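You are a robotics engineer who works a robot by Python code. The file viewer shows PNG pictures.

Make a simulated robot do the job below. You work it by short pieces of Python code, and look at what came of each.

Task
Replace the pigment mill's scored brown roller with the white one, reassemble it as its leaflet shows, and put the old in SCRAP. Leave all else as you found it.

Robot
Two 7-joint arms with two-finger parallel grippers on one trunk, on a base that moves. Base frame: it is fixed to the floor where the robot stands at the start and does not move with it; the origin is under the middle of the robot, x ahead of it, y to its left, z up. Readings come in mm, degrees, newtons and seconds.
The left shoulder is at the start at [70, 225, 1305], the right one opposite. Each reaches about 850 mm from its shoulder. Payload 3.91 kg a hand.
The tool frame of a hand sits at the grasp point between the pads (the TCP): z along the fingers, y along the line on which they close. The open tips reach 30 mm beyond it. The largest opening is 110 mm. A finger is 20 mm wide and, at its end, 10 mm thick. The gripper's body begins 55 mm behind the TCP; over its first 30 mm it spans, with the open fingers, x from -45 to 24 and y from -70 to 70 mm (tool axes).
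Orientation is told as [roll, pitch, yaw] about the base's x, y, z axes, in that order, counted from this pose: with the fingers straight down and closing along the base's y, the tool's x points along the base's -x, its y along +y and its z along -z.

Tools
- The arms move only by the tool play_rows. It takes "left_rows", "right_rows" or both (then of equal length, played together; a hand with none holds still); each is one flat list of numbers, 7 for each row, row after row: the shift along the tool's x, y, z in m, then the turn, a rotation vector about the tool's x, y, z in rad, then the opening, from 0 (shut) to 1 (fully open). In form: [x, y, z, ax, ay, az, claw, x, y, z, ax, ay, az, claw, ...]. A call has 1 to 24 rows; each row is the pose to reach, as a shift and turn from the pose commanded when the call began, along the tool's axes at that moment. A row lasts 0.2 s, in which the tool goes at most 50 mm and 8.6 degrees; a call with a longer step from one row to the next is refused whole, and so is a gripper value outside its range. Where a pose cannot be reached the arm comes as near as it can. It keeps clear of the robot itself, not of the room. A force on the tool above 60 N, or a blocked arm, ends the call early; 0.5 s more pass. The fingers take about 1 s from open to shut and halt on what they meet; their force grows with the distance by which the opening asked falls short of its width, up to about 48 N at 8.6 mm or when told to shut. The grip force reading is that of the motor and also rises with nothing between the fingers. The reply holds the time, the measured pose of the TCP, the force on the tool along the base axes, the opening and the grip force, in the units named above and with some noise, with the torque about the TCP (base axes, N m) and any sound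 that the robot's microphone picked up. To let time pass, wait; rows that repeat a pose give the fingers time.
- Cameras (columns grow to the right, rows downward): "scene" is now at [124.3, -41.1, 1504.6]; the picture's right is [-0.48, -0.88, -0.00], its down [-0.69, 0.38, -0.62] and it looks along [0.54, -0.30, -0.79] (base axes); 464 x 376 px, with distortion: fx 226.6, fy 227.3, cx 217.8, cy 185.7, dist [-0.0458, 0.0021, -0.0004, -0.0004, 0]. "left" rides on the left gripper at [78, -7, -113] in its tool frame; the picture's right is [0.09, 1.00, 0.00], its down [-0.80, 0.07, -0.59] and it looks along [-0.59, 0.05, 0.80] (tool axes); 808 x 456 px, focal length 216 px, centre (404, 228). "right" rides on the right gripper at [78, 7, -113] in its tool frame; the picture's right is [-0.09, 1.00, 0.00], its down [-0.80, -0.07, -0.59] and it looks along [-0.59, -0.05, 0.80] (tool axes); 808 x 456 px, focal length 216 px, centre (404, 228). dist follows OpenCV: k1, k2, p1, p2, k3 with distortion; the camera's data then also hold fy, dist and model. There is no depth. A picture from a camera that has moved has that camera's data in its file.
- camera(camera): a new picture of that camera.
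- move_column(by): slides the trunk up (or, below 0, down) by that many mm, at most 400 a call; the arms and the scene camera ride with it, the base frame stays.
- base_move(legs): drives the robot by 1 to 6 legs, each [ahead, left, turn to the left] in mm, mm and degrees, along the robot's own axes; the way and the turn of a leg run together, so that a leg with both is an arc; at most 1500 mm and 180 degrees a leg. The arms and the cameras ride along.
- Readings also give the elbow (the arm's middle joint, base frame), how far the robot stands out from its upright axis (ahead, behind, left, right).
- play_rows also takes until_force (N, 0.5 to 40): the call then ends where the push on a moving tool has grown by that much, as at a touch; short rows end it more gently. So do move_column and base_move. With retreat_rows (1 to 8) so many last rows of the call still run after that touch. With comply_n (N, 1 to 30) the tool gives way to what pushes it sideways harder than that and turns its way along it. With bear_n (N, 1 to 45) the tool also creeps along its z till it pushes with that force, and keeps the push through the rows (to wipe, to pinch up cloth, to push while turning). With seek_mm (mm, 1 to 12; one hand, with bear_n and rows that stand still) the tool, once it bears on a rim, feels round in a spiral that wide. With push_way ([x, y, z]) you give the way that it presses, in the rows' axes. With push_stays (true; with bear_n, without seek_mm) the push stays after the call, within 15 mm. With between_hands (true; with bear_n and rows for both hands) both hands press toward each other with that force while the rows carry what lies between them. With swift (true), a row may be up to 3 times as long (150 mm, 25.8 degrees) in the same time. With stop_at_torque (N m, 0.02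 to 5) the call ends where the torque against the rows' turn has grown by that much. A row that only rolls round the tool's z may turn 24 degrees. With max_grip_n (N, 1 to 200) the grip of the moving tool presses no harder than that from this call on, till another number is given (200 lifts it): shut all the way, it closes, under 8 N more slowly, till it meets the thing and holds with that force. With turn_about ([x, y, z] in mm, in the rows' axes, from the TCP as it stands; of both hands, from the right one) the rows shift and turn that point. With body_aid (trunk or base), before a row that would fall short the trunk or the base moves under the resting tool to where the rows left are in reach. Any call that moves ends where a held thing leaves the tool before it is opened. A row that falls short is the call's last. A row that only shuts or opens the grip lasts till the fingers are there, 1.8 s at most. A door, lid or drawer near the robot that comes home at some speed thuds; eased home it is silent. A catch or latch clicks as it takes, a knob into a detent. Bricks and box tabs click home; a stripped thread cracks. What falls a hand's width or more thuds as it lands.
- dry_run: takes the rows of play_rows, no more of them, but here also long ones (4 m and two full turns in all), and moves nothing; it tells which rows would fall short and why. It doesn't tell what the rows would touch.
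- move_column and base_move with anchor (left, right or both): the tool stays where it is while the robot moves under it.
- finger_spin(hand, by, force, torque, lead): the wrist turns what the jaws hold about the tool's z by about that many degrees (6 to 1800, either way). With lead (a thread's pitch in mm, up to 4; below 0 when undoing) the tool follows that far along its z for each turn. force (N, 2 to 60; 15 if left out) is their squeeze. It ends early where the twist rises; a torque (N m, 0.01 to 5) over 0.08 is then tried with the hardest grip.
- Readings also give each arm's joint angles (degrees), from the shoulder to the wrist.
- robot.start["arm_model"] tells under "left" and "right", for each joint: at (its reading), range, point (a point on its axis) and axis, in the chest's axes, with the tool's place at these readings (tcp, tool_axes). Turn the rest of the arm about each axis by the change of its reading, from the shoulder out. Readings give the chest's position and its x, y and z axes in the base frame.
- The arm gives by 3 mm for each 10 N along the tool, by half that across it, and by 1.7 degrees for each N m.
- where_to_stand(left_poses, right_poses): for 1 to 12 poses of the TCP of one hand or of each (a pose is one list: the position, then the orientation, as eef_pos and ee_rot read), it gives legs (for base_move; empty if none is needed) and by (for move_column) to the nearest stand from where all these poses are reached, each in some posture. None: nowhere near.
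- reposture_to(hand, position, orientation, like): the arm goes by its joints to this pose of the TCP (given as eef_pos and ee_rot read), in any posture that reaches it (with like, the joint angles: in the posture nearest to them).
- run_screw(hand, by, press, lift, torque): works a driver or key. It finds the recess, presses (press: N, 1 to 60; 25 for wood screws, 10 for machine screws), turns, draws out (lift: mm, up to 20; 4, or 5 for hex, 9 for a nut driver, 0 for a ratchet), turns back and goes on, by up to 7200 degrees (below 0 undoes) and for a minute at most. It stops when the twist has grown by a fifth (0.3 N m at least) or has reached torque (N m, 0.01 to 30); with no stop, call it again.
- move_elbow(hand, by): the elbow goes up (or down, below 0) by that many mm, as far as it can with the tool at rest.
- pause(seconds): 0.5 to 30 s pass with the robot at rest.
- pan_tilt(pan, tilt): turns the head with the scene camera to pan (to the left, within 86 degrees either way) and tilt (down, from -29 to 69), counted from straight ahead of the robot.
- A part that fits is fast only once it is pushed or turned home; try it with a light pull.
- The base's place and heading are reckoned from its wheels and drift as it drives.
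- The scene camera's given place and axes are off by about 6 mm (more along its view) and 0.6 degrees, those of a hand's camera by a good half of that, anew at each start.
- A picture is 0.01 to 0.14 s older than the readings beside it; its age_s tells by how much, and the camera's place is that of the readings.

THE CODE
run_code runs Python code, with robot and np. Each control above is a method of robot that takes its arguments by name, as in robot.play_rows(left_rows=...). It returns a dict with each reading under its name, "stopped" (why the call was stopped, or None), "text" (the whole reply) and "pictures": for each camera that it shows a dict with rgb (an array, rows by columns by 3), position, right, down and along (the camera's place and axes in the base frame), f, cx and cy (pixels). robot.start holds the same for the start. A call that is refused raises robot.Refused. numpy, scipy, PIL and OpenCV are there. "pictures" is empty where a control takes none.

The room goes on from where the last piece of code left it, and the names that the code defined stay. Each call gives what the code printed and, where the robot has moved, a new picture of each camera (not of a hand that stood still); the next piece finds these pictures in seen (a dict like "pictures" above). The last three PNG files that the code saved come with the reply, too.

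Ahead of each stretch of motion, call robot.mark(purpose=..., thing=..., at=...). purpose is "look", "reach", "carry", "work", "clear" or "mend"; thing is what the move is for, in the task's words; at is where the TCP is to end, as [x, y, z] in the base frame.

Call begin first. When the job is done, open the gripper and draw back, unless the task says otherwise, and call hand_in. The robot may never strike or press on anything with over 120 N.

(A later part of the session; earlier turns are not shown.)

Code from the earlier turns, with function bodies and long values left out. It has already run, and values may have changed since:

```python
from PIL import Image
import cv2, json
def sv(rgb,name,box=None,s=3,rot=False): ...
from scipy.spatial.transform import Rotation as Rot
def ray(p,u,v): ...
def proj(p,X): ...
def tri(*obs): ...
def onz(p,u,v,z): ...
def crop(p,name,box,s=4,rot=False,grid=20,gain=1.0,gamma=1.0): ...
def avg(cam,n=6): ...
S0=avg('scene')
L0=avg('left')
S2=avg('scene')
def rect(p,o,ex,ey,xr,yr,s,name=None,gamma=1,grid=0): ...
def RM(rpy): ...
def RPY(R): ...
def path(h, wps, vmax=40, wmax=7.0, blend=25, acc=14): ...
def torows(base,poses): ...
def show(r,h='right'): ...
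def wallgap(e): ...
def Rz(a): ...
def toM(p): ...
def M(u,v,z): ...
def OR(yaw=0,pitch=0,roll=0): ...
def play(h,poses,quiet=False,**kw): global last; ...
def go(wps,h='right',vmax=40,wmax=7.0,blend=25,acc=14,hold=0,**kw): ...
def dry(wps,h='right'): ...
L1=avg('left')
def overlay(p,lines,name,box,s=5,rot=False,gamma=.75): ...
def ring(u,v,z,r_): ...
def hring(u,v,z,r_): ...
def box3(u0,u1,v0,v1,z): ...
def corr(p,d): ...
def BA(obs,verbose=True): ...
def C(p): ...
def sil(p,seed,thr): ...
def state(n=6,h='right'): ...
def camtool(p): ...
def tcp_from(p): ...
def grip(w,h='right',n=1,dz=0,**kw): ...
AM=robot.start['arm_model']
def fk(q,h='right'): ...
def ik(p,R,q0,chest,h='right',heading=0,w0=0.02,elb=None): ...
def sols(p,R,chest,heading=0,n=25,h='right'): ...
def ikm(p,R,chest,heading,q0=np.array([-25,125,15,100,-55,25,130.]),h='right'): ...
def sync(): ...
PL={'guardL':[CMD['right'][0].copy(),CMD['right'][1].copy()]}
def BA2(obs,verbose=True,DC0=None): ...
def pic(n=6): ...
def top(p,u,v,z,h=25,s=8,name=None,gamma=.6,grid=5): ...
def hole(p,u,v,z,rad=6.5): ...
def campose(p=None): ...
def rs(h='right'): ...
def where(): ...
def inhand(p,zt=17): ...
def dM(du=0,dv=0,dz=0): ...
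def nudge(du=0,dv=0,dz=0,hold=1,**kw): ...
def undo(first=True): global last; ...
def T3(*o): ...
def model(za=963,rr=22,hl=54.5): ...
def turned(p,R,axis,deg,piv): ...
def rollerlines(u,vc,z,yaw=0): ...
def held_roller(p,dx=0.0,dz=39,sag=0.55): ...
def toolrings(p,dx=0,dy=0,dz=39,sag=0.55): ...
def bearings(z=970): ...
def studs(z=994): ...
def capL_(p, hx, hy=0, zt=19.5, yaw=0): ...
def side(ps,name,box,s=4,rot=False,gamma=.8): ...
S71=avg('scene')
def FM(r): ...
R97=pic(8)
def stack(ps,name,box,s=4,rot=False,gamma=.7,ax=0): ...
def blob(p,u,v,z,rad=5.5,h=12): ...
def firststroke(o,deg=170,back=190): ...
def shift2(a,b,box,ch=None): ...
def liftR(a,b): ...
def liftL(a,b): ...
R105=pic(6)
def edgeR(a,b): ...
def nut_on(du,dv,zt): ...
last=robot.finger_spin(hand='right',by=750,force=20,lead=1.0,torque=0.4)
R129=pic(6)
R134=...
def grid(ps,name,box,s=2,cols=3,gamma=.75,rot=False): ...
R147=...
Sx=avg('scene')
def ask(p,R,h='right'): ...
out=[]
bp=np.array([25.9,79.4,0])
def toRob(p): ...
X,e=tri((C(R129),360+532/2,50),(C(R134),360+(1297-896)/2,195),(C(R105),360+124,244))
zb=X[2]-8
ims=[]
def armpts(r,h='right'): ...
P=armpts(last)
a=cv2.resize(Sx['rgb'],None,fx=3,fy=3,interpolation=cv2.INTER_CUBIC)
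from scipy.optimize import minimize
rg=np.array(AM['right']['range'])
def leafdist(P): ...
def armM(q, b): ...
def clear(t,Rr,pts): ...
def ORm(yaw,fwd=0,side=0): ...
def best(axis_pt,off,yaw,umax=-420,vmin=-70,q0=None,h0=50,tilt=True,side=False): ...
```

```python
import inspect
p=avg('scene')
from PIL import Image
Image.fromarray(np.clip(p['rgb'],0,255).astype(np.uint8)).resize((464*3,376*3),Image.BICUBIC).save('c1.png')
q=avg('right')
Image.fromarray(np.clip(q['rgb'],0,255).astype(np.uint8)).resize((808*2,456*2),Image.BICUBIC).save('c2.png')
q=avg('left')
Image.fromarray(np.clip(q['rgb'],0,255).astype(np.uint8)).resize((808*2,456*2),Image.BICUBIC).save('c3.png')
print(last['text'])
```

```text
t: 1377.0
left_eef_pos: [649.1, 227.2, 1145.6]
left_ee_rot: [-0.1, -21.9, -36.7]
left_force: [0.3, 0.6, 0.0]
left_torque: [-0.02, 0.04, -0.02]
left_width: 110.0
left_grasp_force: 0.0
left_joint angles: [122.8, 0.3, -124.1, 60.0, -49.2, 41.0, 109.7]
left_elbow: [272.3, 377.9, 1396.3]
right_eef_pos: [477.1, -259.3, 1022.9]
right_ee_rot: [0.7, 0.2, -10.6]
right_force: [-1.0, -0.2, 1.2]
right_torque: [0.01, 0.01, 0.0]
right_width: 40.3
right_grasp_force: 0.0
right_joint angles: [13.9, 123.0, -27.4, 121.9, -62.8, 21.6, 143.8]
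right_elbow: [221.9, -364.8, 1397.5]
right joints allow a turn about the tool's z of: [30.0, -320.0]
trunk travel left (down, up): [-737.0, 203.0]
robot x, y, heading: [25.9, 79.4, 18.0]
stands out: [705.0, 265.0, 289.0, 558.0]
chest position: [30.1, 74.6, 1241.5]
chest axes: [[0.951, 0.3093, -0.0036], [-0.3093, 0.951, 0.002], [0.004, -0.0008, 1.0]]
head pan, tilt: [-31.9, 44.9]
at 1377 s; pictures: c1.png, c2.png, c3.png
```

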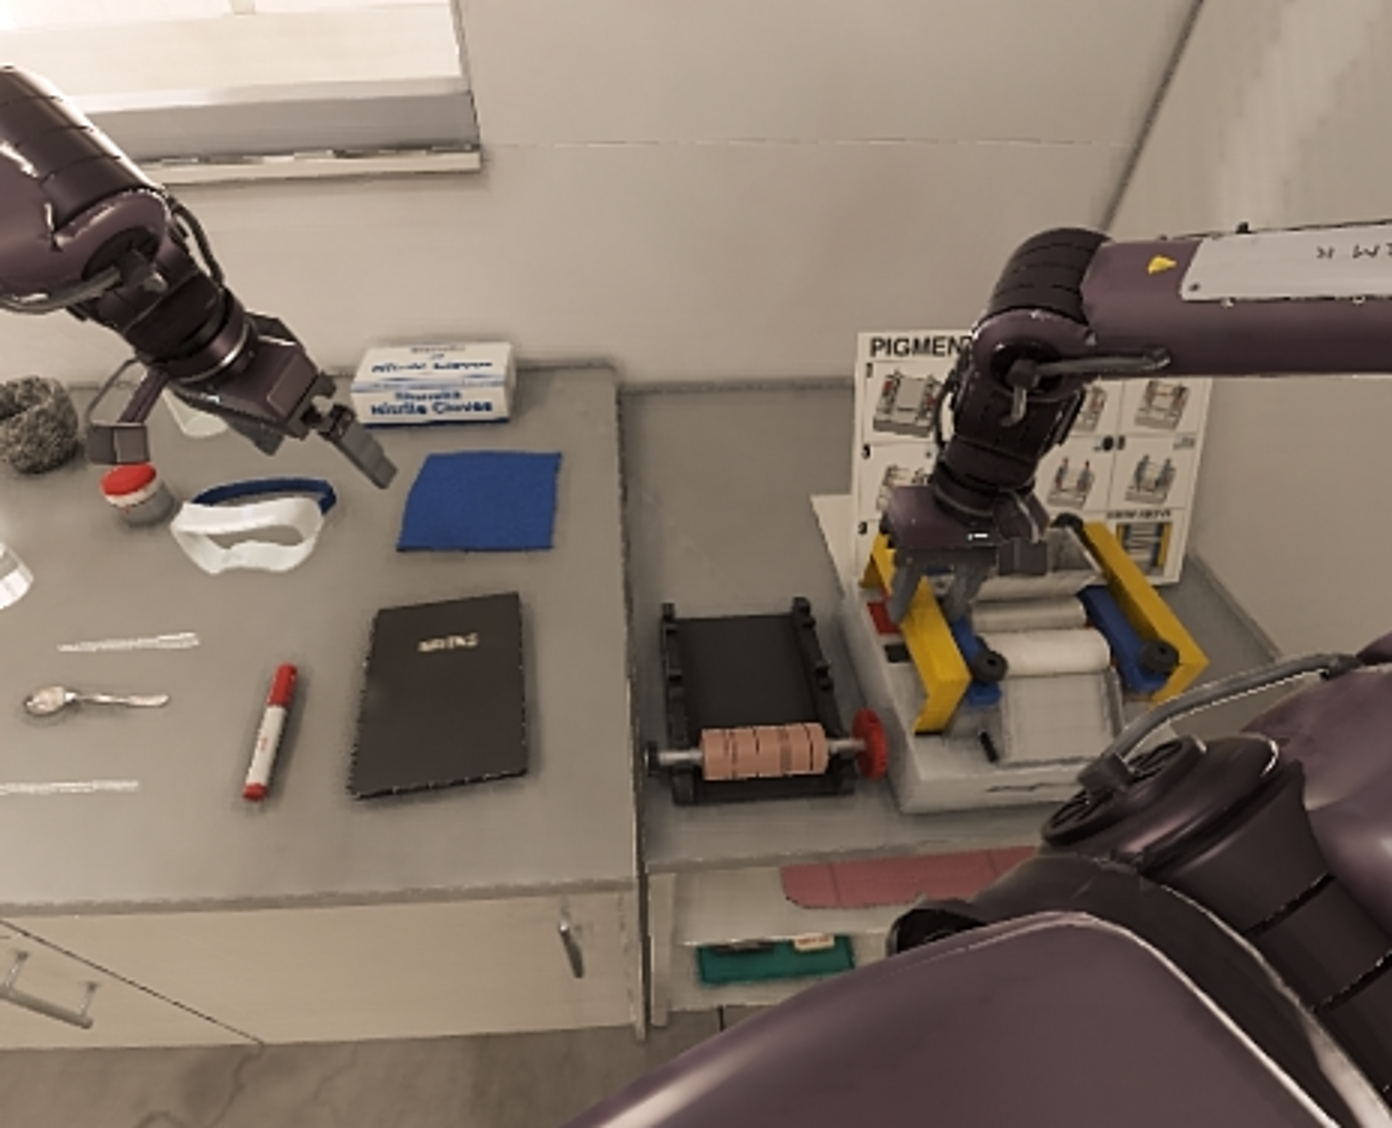

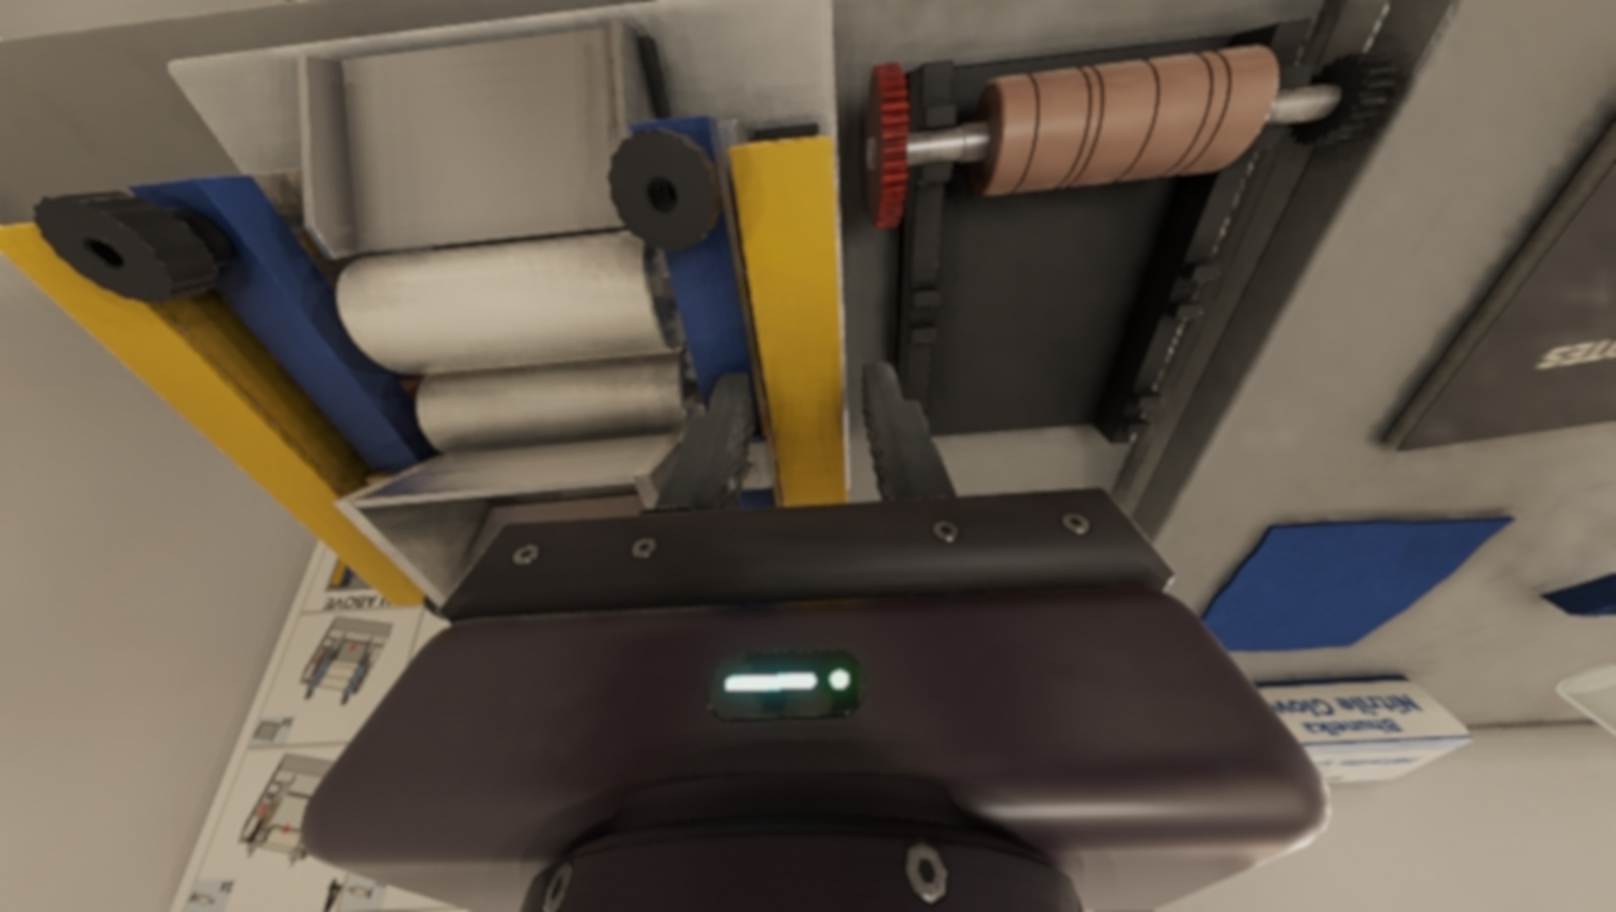

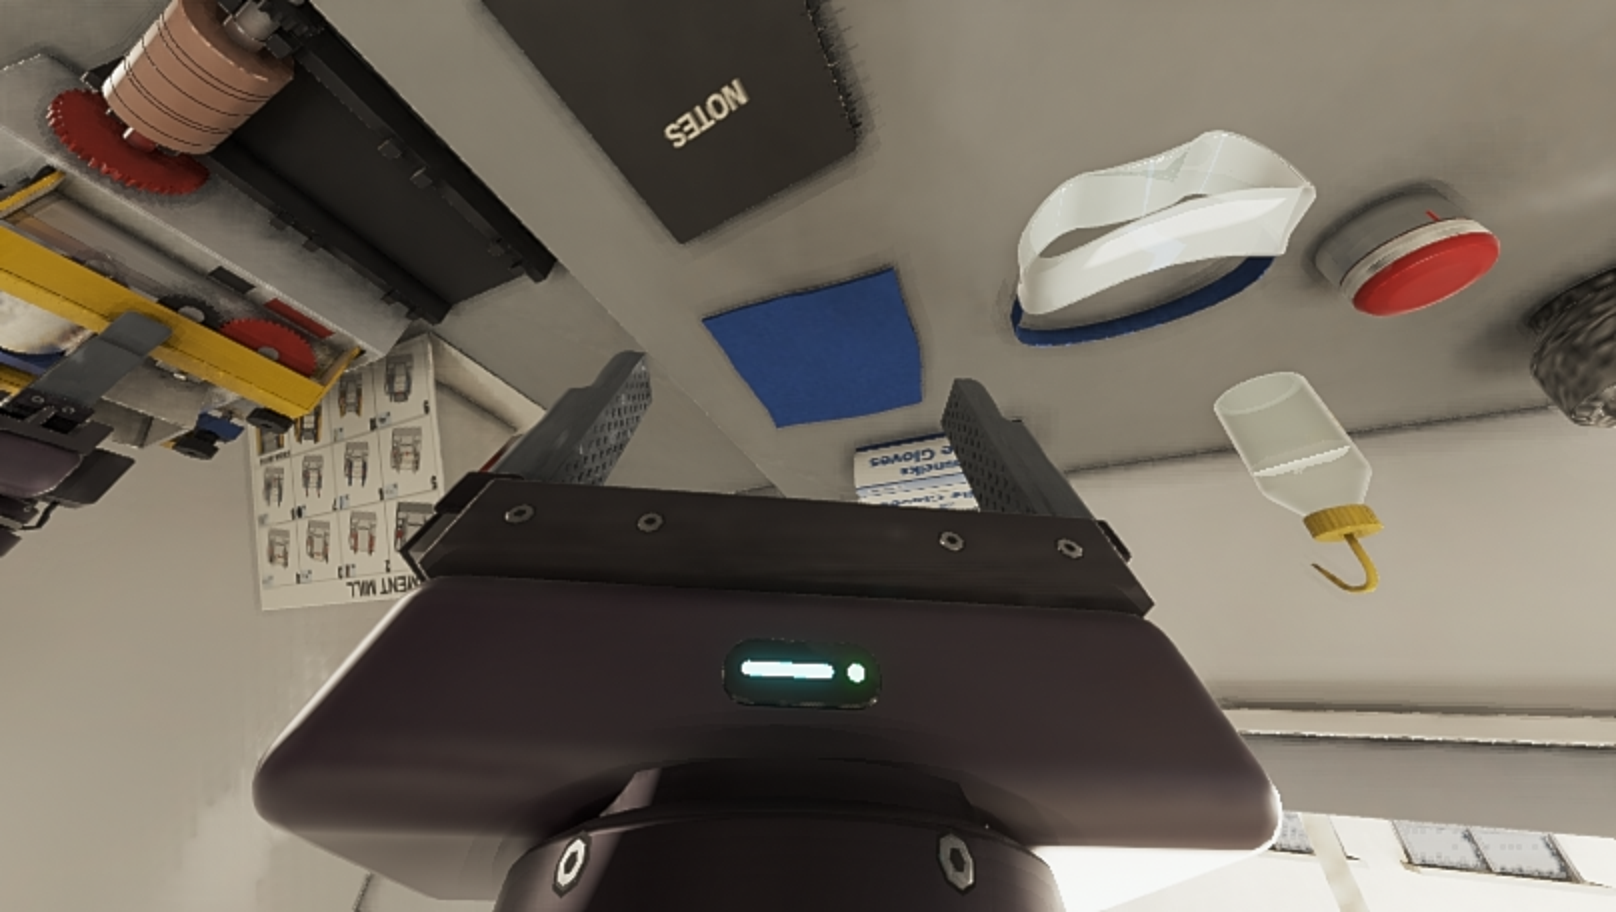

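```python
pics={}
for k,v in list(globals().items()):
    if isinstance(v,dict) and 'rgb' in v and 'position' in v: pics[k]=v
    elif isinstance(v,dict) and k not in('pics',):
        for kk,vv in v.items():
            if isinstance(vv,dict) and 'rgb' in vv and 'position' in vv: pics[f'{k}[{kk}]']=vv
    elif isinstance(v,list):
        for i,vv in enumerate(v[:50]):
            if isinstance(vv,dict) and 'rgb' in vv and 'position' in vv: pics[f'{k}[{i}]']=vv
for cam,v in robot.start['pictures'].items(): pics['start_'+cam]=v
out=[]
for k,v in pics.items():
    X=M(404,-100,886)
    c=(X-np.array(v['position']))@np.array(v['along'])
    if c<=0: continue
    px=proj(v,X)[0];H,W=v['rgb'].shape[:2]
    if 0<px[0]<W and 0<px[1]<H:
        x,y=int(px[0]),int(px[1]);patch=v['rgb'][max(0,y-25):y+25,max(0,x-25):x+25].astype(float)
        red=((patch[...,0]>1.6*patch[...,1])&(patch[...,0]>60)).sum()
        out.append((red,k,toM(v['position']).round(),px.round()))
out.sort(key=lambda t:-t[0])
for o in out[:25]: print(o)
print(len(pics))
```

```text
(np.int64(719), 'R6', array([ -71.,  404., 1111.]), array([106., 322.]))
(np.int64(708), 'R147', array([ -70.,  403., 1116.]), array([104., 322.]))
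(np.int64(689), 'R146', array([ -71.,  404., 1115.]), array([103., 323.]))
(np.int64(662), 'R145', array([ -66.,  401., 1154.]), array([120., 303.]))
(np.int64(415), 'L1', array([  27.,  417., 1290.]), array([362., 221.]))
(np.int64(415), 'L2', array([  27.,  417., 1290.]), array([363., 221.]))
(np.int64(33), 'R129', array([-133.,   18., 1140.]), array([130., 276.]))
(np.int64(19), 'L0', array([ -91.,  313., 1360.]), array([212., 233.]))
(np.int64(19), 'L0b', array([ -91.,  313., 1360.]), array([212., 233.]))
(np.int64(19), 'S6', array([-378.,  369., 1445.]), array([315., 143.]))
(np.int64(19), 'S97', array([-380.,  371., 1451.]), array([315., 145.]))
(np.int64(19), 'start_left', array([ -91.,  313., 1360.]), array([212., 233.]))
(np.int64(15), 'S8', array([-379.,  370., 1449.]), array([315., 144.]))
(np.int64(13), 'S9', array([-380.,  369., 1449.]), array([315., 144.]))
(np.int64(12), 'S2', array([-408.,  219., 1519.]), array([142., 170.]))
(np.int64(11), 'S71', array([-380.,  370., 1450.]), array([315., 144.]))
(np.int64(10), 'seen[scene]', array([-379.,  371., 1451.]), array([315., 145.]))
(np.int64(10), 'S7', array([-378.,  371., 1450.]), array([315., 145.]))
(np.int64(10), 'Sx', array([-379.,  371., 1451.]), array([315., 145.]))
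(np.int64(9), 'p', array([-379.,  371., 1451.]), array([315., 145.]))
(np.int64(8), 'Ld', array([ -33.,  659., 1221.]), array([254., 244.]))
(np.int64(8), 'Lp', array([ -33.,  658., 1222.]), array([254., 244.]))
(np.int64(7), 'L84', array([ -33.,  659., 1222.]), array([254., 245.]))
(np.int64(6), 'S4', array([-391.,  249., 1514.]), array([225., 149.]))
(np.int64(6), 'L4', array([ -33.,  657., 1221.]), array([254., 244.]))
215
at 1377 s; pictures: none, as the robot has not moved
```

```python
def up(p,x0,y0,x1,y1,s):
    return Image.fromarray(p['rgb'][y0:y1,x0:x1]).resize(((x1-x0)*s,(y1-y0)*s),Image.BICUBIC)
up(L1,280,130,460,300,7).save('c1.png')
up(L0,120,150,300,300,7).save('c2.png')
up(S2,0,0,464,376,3).save('c3.png')
```

```text
at 1377 s; pictures: c1.png, c2.png, c3.png
```

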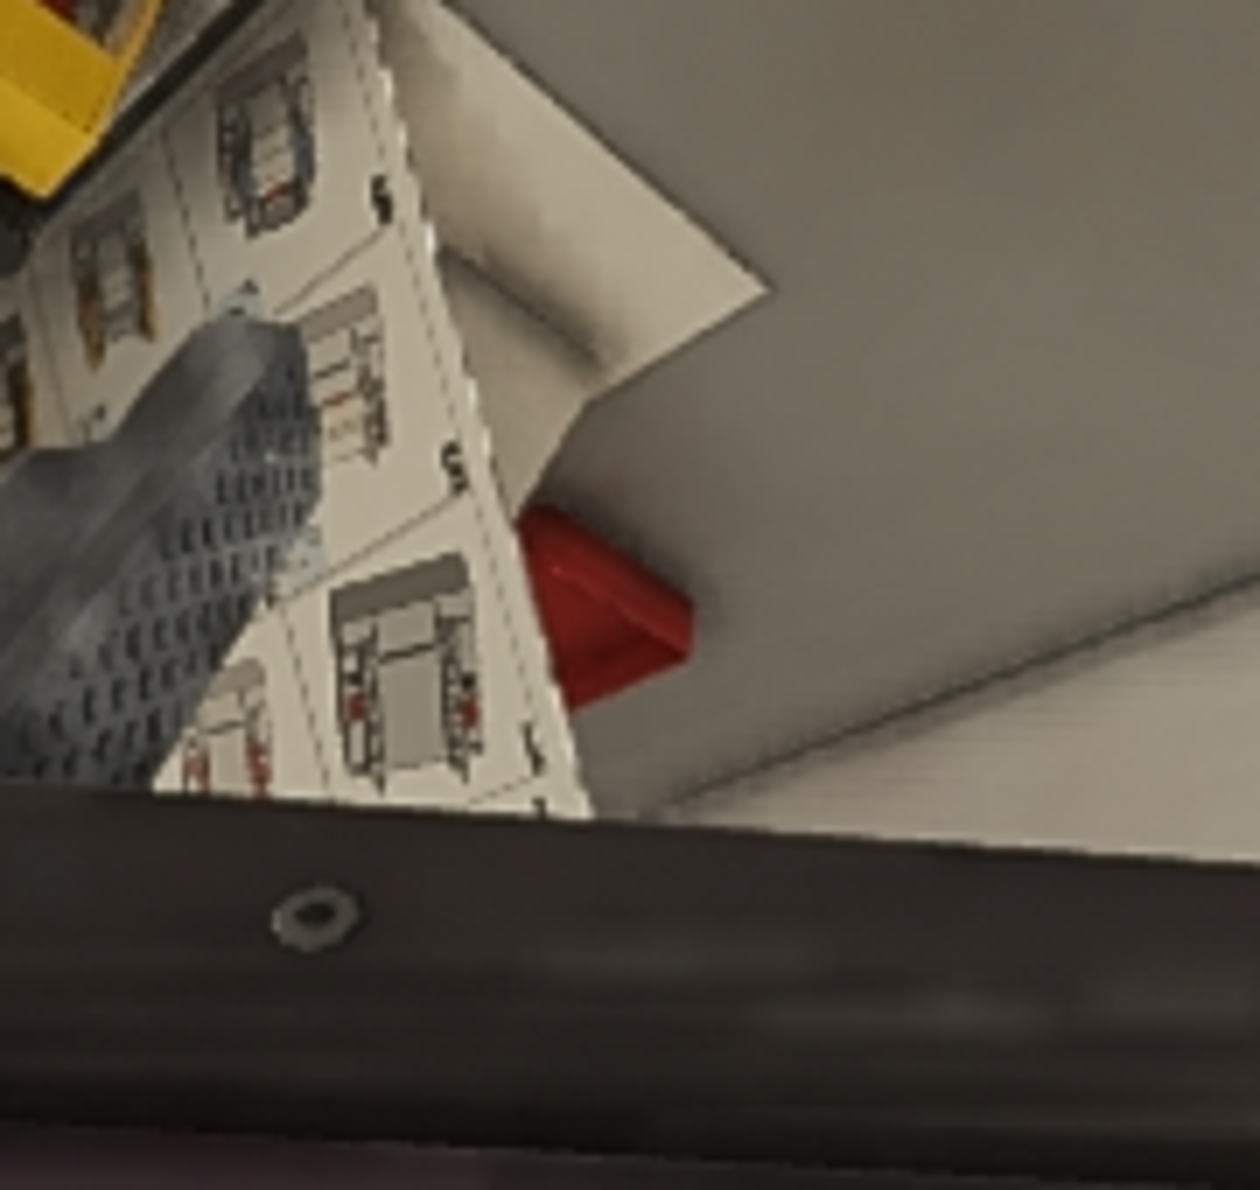

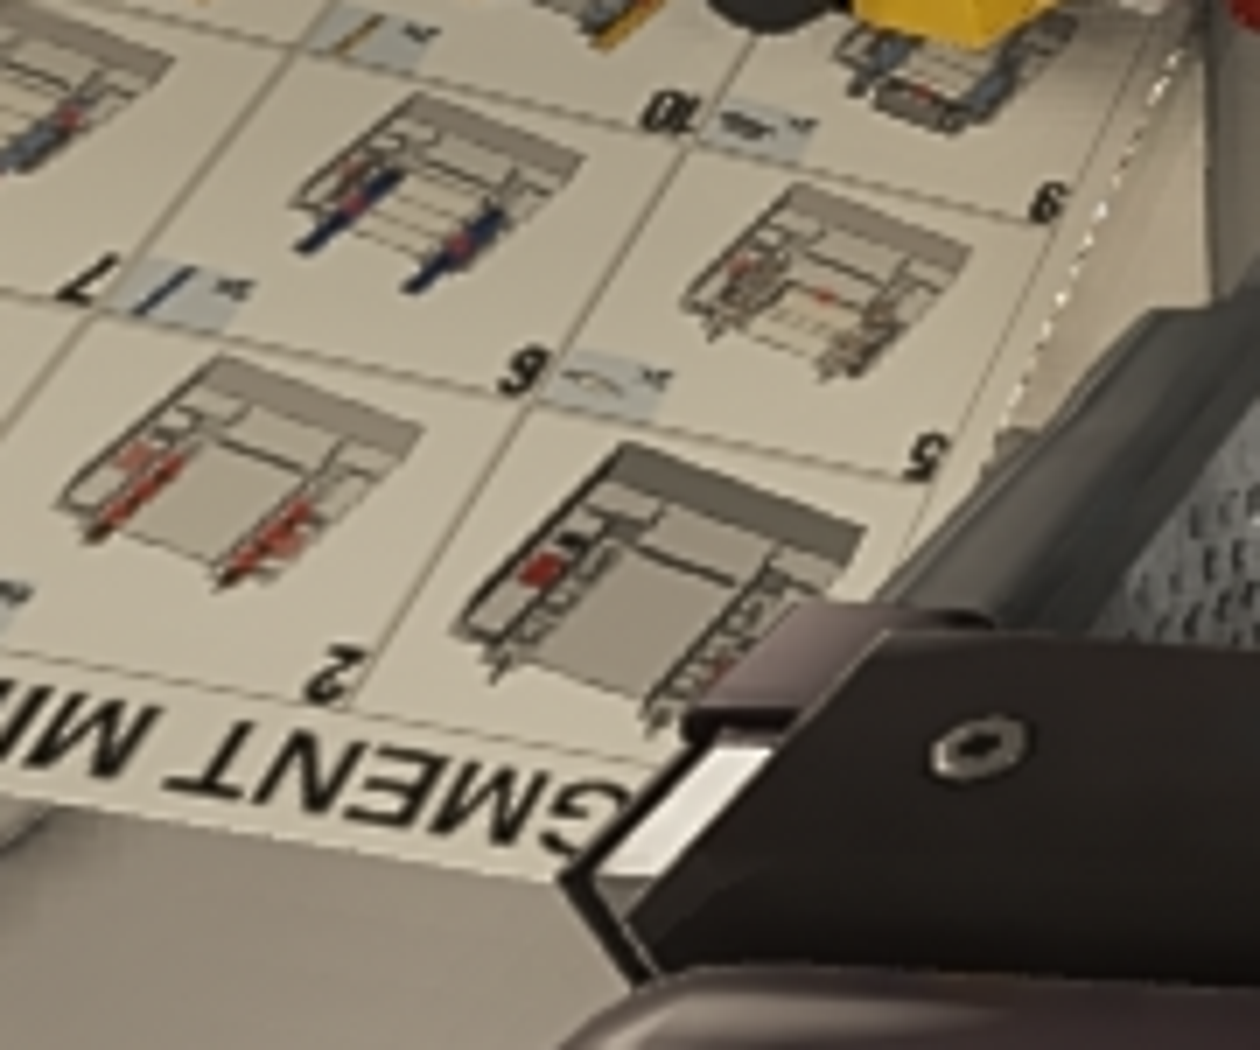

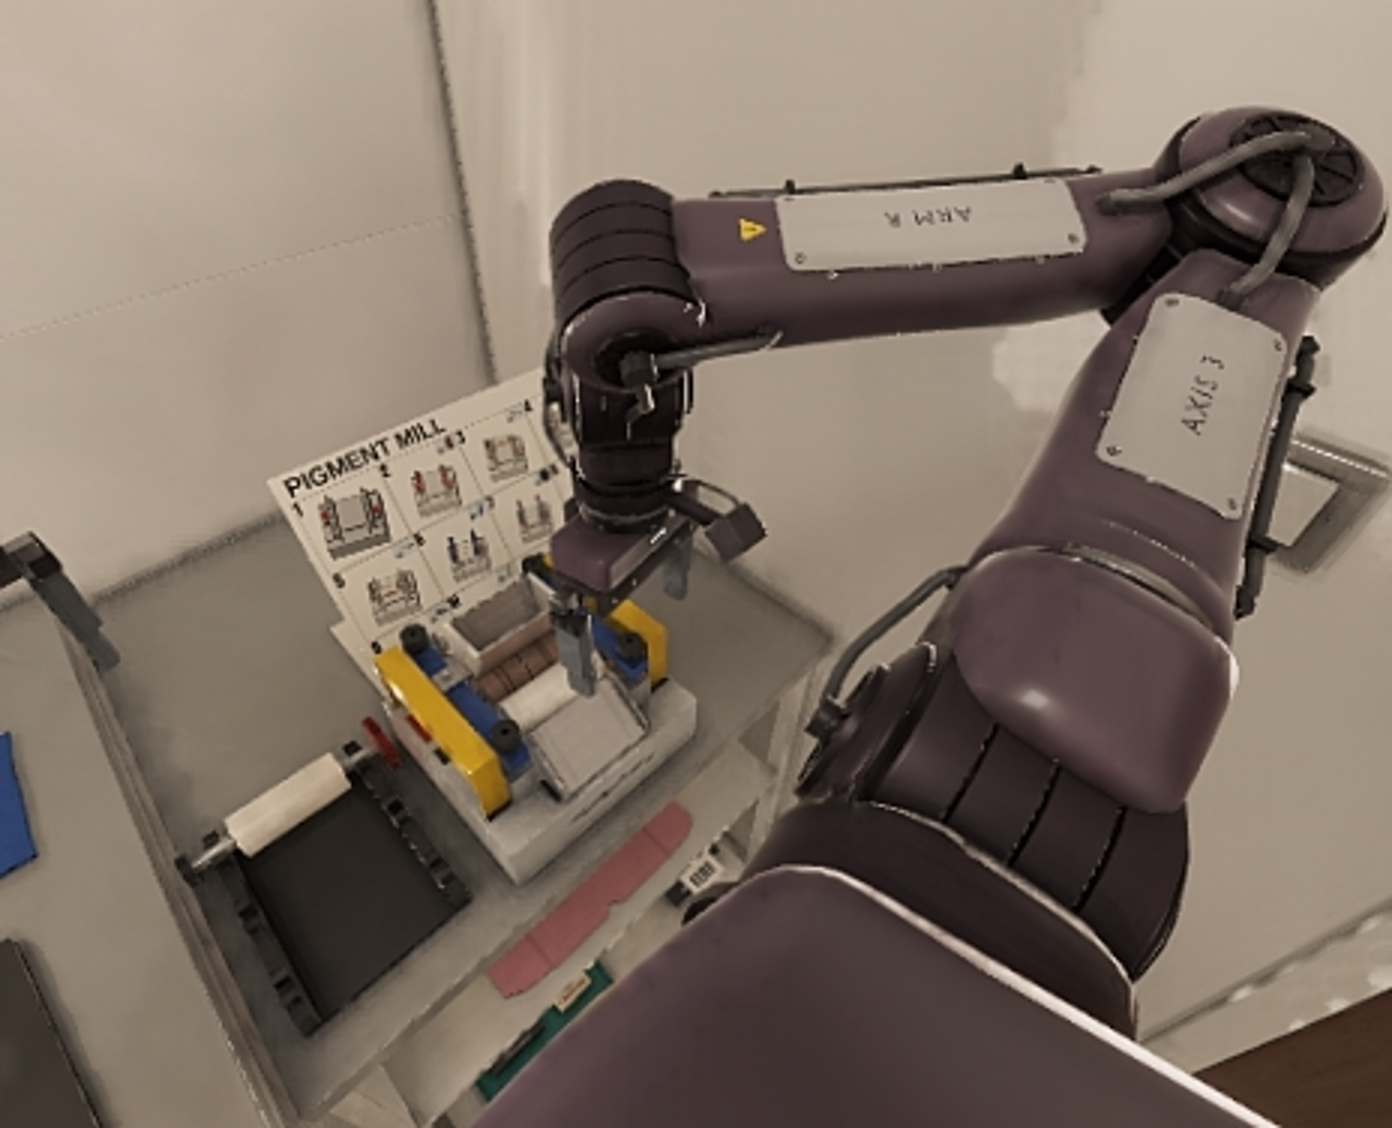

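```python
sc={k:v for k,v in pics.items() if v['rgb'].shape[:2]==(376,464)}
for k,v in sc.items():
    print(k,toM(v['position']).round(),np.round(v['along'],2), [tuple(proj(v,M(*x))[0].round()) if (M(*x)-np.array(v['position']))@np.array(v['along'])>0 else None for x in [(-425,-70,0),(-425,-340,0),(-700,-340,0)]])
up(pics['start_scene'],0,0,464,376,3).save('c1.png')
up(R147,0,200,260,456,5).save('c2.png')
```

```text
seen[scene] [-379.  371. 1451.] [ 0.68 -0.17 -0.71] [(np.float64(311.0), np.float64(405.0)), (np.float64(365.0), np.float64(398.0)), (np.float64(392.0), np.float64(479.0))]
S0 [-396.  255. 1505.] [ 0.54 -0.3  -0.79] [(np.float64(275.0), np.float64(342.0)), (np.float64(316.0), np.float64(324.0)), (np.float64(344.0), np.float64(379.0))]
S1 [-408.  344. 1522.] [ 0.63  0.44 -0.64] [(np.float64(292.0), np.float64(544.0)), (np.float64(358.0), np.float64(626.0)), (np.float64(322.0), np.float64(797.0))]
S2 [-408.  219. 1519.] [ 0.42 -0.61 -0.67] [(np.float64(258.0), np.float64(374.0)), (np.float64(287.0), np.float64(334.0)), (np.float64(330.0), np.float64(374.0))]
S3 [-481.  373. 1530.] [ 0.06  0.82 -0.57] [(np.float64(221.0), np.float64(696.0)), (np.float64(190.0), np.float64(2555.0)), (np.float64(-78.0), np.float64(1850.0))]
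S4 [-391.  249. 1514.] [ 0.6  -0.37 -0.71] [(np.float64(277.0), np.float64(380.0)), (np.float64(319.0), np.float64(356.0)), (np.float64(354.0), np.float64(417.0))]
S5 [-390.  249. 1514.] [ 0.6  -0.37 -0.71] [(np.float64(277.0), np.float64(380.0)), (np.float64(319.0), np.float64(356.0)), (np.float64(354.0), np.float64(417.0))]
p [-379.  371. 1451.] [ 0.68 -0.17 -0.71] [(np.float64(311.0), np.float64(405.0)), (np.float64(365.0), np.float64(398.0)), (np.float64(392.0), np.float64(479.0))]
S6 [-378.  369. 1445.] [ 0.68 -0.17 -0.71] [(np.float64(311.0), np.float64(405.0)), (np.float64(365.0), np.float64(398.0)), (np.float64(393.0), np.float64(479.0))]
S7 [-378.  371. 1450.] [ 0.68 -0.17 -0.71] [(np.float64(311.0), np.float64(405.0)), (np.float64(365.0), np.float64(398.0)), (np.float64(392.0), np.float64(479.0))]
S8 [-379.  370. 1449.] [ 0.68 -0.17 -0.71] [(np.float64(311.0), np.float64(405.0)), (np.float64(365.0), np.float64(398.0)), (np.float64(393.0), np.float64(479.0))]
S9 [-380.  369. 1449.] [ 0.68 -0.17 -0.71] [(np.float64(311.0), np.float64(405.0)), (np.float64(365.0), np.float64(398.0)), (np.float64(393.0), np.float64(479.0))]
S71 [-380.  370. 1450.] [ 0.68 -0.17 -0.71] [(np.float64(311.0), np.float64(405.0)), (np.float64(365.0), np.float64(398.0)), (np.float64(393.0), np.float64(479.0))]
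S97 [-380.  371. 1451.] [ 0.68 -0.17 -0.71] [(np.float64(311.0), np.float64(405.0)), (np.float64(365.0), np.float64(398.0)), (np.float64(392.0), np.float64(479.0))]
Sx [-379.  371. 1451.] [ 0.68 -0.17 -0.71] [(np.float64(311.0), np.float64(405.0)), (np.float64(365.0), np.float64(398.0)), (np.float64(392.0), np.float64(479.0))]
start_scene [-396.  255. 1505.] [ 0.54 -0.3  -0.79] [(np.float64(275.0), np.float64(342.0)), (np.float64(316.0), np.float64(324.0)), (np.float64(344.0), np.float64(379.0))]
at 1377 s; pictures: c1.png, c2.png
```

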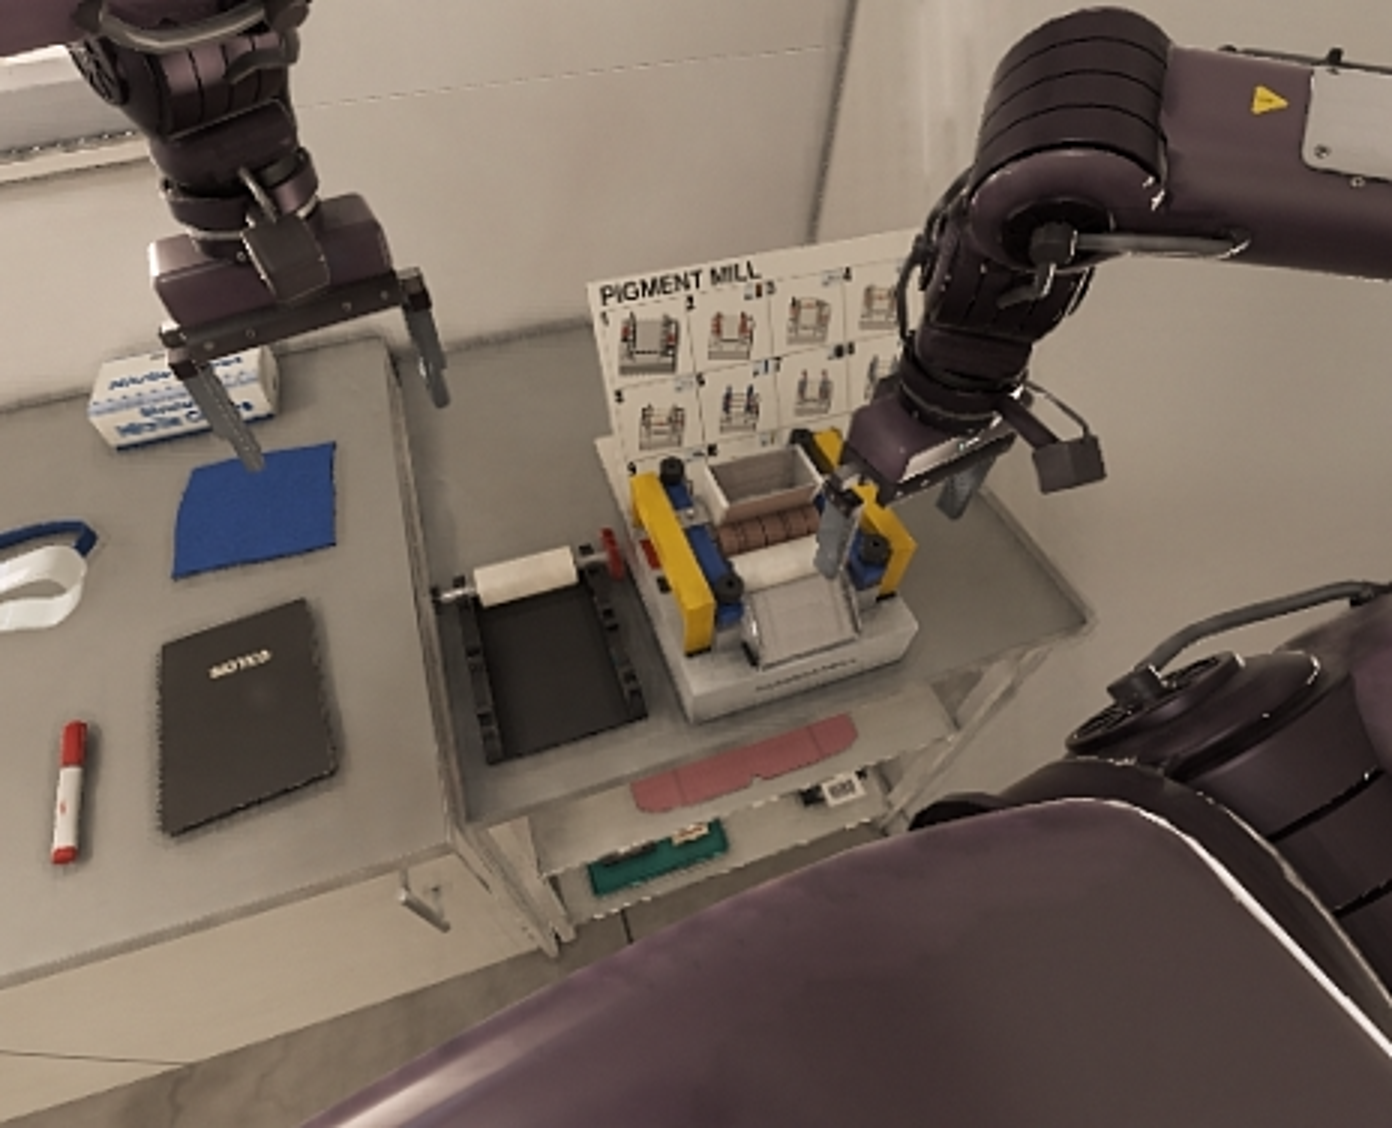

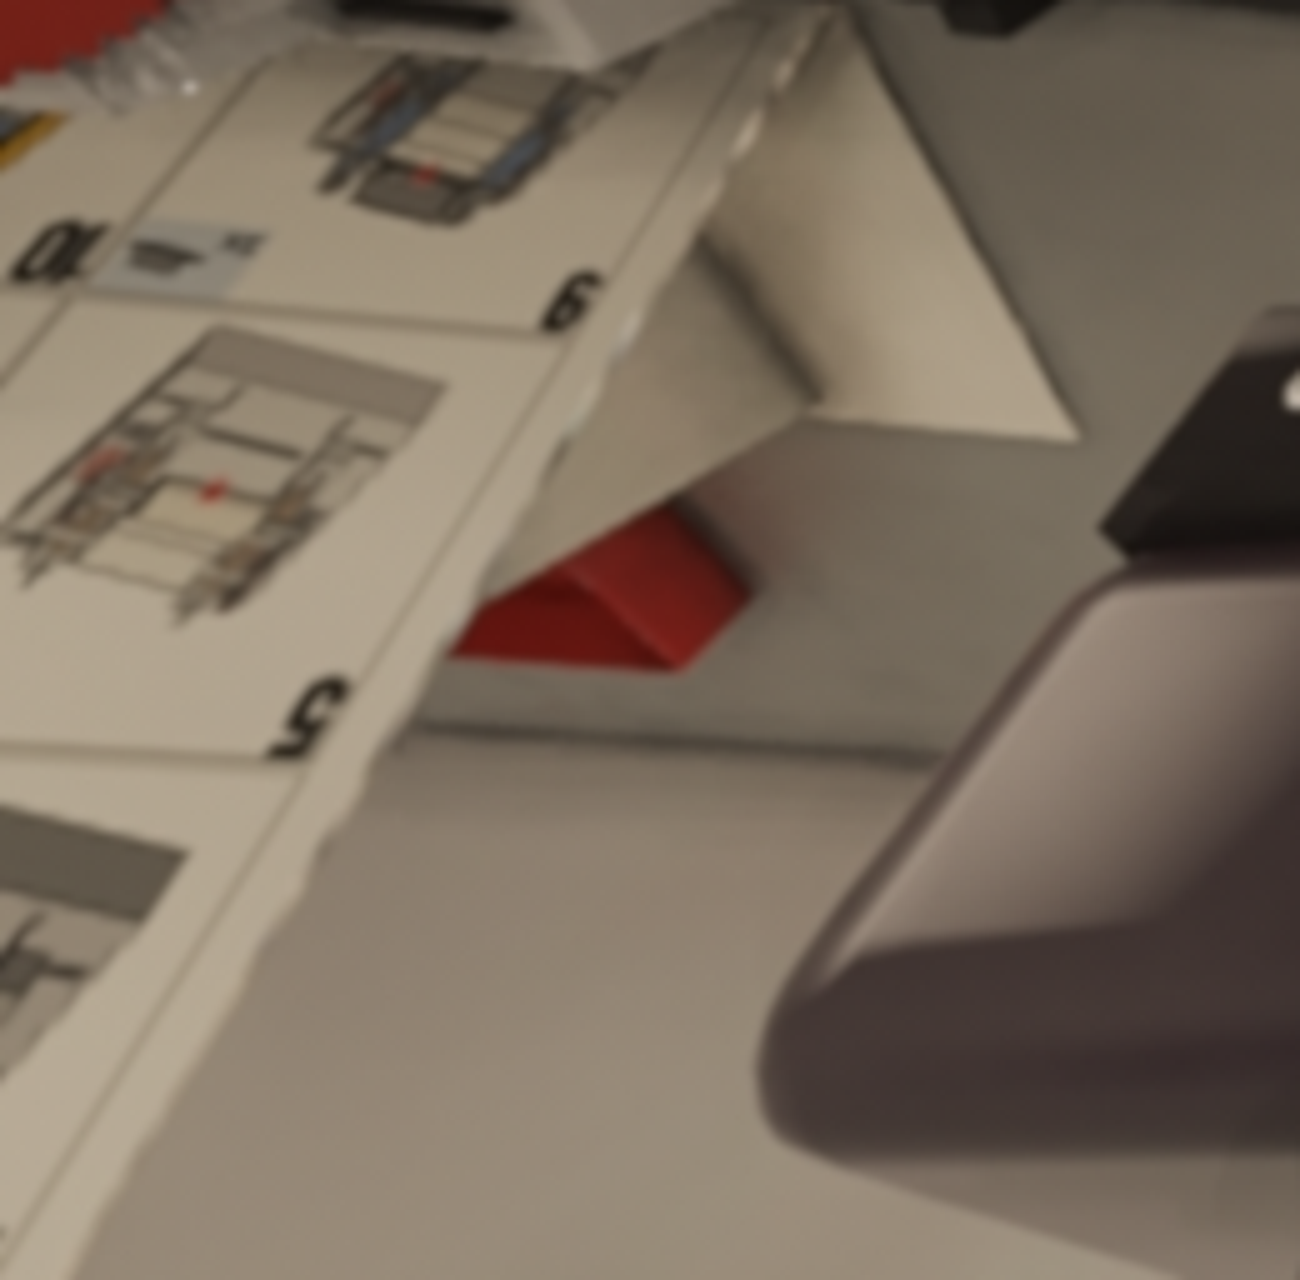

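```python
R200=pic(8)
P=C(R200)
print('guard top front corners',toM(onz(P,731/2,147/2,997.5)),toM(onz(P,832/2,138/2,997.5)))
print('gear',toM(onz(P,888/2,146/2,887)))
for px in [(430,355),(400,372),(443,163),(425,150),(460,160)]:
    o,d=ray(S2,*px);om=toM(o);dm=toM(o+d*100)-om;t=(-365-om[1])/dm[1];print(px,(om+dm*t).round())
top(R200,-60,190,887,h=190,s=3,name='c1.png',grid=20)
top(R200,-60,100,997.5,h=80,s=6,name='c2.png',grid=10)
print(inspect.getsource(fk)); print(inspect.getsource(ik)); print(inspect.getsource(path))
print({k:(toM(v).round(1) if np.size(v)==3 else v) for k,v in PL.items()})
```

```text
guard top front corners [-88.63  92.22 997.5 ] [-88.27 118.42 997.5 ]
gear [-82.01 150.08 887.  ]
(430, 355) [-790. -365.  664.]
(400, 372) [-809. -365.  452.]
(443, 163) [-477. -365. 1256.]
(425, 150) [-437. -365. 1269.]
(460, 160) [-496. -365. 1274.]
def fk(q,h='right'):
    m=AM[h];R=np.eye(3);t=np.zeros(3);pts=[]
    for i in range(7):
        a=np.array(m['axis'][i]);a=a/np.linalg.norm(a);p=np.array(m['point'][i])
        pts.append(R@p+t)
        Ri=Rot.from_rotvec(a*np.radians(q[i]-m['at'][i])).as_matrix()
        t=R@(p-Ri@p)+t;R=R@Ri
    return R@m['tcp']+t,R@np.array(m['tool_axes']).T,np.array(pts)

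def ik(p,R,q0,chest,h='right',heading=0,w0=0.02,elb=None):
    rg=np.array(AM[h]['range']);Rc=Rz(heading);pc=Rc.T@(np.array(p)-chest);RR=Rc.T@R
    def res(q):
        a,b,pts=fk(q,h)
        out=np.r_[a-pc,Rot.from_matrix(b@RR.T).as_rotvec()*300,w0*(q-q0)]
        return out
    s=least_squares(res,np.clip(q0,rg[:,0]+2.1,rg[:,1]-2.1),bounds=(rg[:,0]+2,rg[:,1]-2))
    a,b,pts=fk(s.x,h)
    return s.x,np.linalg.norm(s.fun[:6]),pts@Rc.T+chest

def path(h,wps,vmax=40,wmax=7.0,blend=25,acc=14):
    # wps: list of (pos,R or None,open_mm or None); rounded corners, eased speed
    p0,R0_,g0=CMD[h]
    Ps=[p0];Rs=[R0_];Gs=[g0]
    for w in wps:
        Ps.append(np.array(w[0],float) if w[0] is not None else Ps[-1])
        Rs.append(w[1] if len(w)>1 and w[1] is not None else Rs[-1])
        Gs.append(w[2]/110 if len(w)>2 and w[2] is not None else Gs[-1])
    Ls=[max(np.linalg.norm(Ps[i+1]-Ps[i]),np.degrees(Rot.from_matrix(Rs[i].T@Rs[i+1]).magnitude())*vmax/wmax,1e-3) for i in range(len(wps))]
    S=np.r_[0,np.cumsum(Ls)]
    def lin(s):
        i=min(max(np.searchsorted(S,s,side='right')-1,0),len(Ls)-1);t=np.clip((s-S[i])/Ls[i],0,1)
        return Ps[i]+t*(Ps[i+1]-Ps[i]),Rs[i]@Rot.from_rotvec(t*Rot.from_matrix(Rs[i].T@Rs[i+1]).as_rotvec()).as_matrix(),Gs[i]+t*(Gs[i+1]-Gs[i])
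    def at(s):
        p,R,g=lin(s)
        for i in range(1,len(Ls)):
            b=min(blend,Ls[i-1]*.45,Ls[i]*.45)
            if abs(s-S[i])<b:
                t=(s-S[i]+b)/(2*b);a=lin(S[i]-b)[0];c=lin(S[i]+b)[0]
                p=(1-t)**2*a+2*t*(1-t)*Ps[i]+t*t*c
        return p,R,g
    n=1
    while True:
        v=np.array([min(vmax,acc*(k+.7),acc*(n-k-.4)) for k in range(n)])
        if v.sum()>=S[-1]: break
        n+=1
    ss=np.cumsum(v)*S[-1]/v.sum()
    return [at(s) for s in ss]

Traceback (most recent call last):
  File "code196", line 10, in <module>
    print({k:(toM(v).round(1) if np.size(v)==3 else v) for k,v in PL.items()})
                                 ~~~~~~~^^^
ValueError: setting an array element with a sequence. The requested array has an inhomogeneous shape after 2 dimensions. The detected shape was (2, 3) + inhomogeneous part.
at 1377 s; pictures: c1.png, c2.png
```

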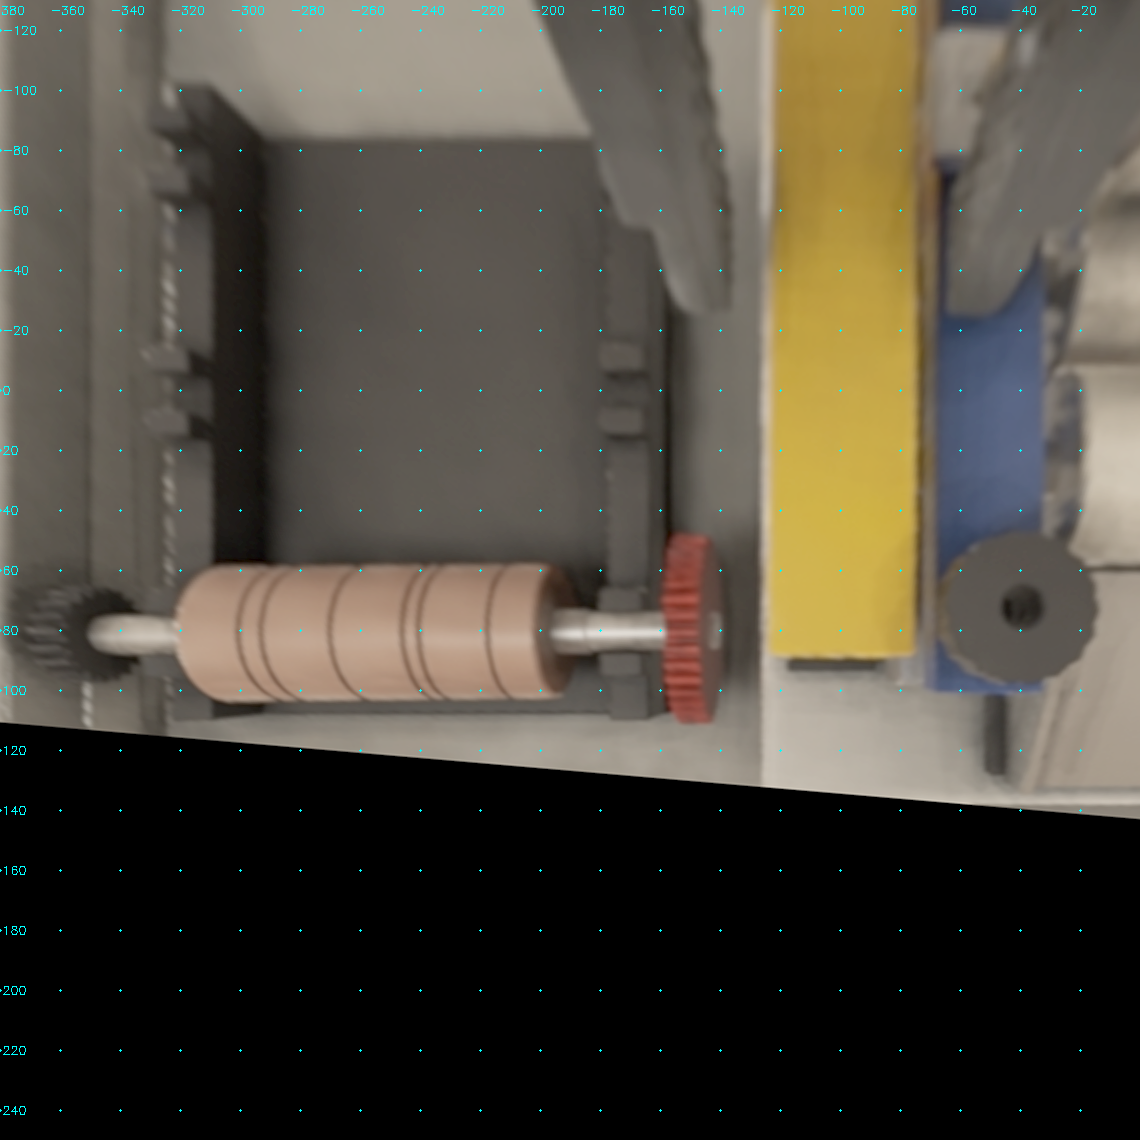

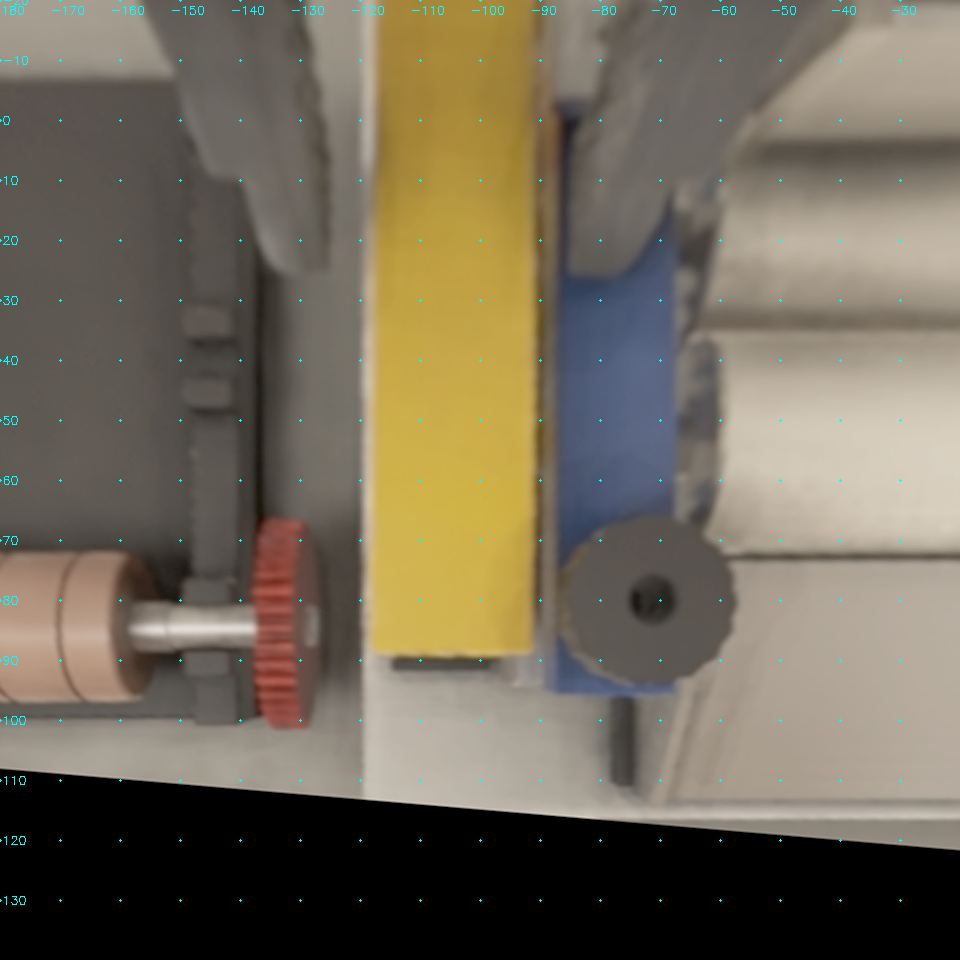

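```python
import linecache
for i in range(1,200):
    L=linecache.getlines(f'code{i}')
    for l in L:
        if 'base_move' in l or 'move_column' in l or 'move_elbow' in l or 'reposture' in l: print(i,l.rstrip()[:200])
for umax,vmin in [(-420,-70),(-420,-40),(-435,-70),(-435,-40),(-450,-40),(-435,0)]:
    print(umax,vmin,end=' ')
    best((400,-180,882),24,90,umax=umax,vmin=vmin,q0=[37,75,-65,27,-58,15,18],h0=65)
t,Rr,pts=fk(np.array([37,75,-65,27,-58,15,18.]));print(pts.round(),t.round())
```

```text
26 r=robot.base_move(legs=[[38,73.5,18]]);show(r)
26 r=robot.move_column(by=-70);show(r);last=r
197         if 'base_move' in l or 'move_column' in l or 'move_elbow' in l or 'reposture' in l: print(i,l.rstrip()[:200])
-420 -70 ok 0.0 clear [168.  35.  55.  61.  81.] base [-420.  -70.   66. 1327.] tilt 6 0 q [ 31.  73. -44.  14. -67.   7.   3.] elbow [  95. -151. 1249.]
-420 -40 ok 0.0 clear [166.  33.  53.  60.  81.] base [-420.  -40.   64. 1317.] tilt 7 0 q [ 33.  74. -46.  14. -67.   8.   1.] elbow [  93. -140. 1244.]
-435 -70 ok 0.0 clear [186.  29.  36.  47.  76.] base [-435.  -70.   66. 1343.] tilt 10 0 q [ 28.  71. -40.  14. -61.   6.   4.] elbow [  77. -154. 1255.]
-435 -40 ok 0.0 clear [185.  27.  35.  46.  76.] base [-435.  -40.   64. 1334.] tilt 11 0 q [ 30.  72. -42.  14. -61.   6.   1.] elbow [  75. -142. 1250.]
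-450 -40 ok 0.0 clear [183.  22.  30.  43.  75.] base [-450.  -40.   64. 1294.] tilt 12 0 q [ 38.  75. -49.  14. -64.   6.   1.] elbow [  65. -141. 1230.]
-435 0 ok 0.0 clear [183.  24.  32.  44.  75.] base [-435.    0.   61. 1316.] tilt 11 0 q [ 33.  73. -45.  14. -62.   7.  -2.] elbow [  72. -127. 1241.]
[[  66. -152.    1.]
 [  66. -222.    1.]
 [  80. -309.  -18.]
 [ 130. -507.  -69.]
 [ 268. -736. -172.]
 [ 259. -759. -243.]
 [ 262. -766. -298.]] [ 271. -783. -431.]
at 1377 s; pictures: none, as the robot has not moved
```

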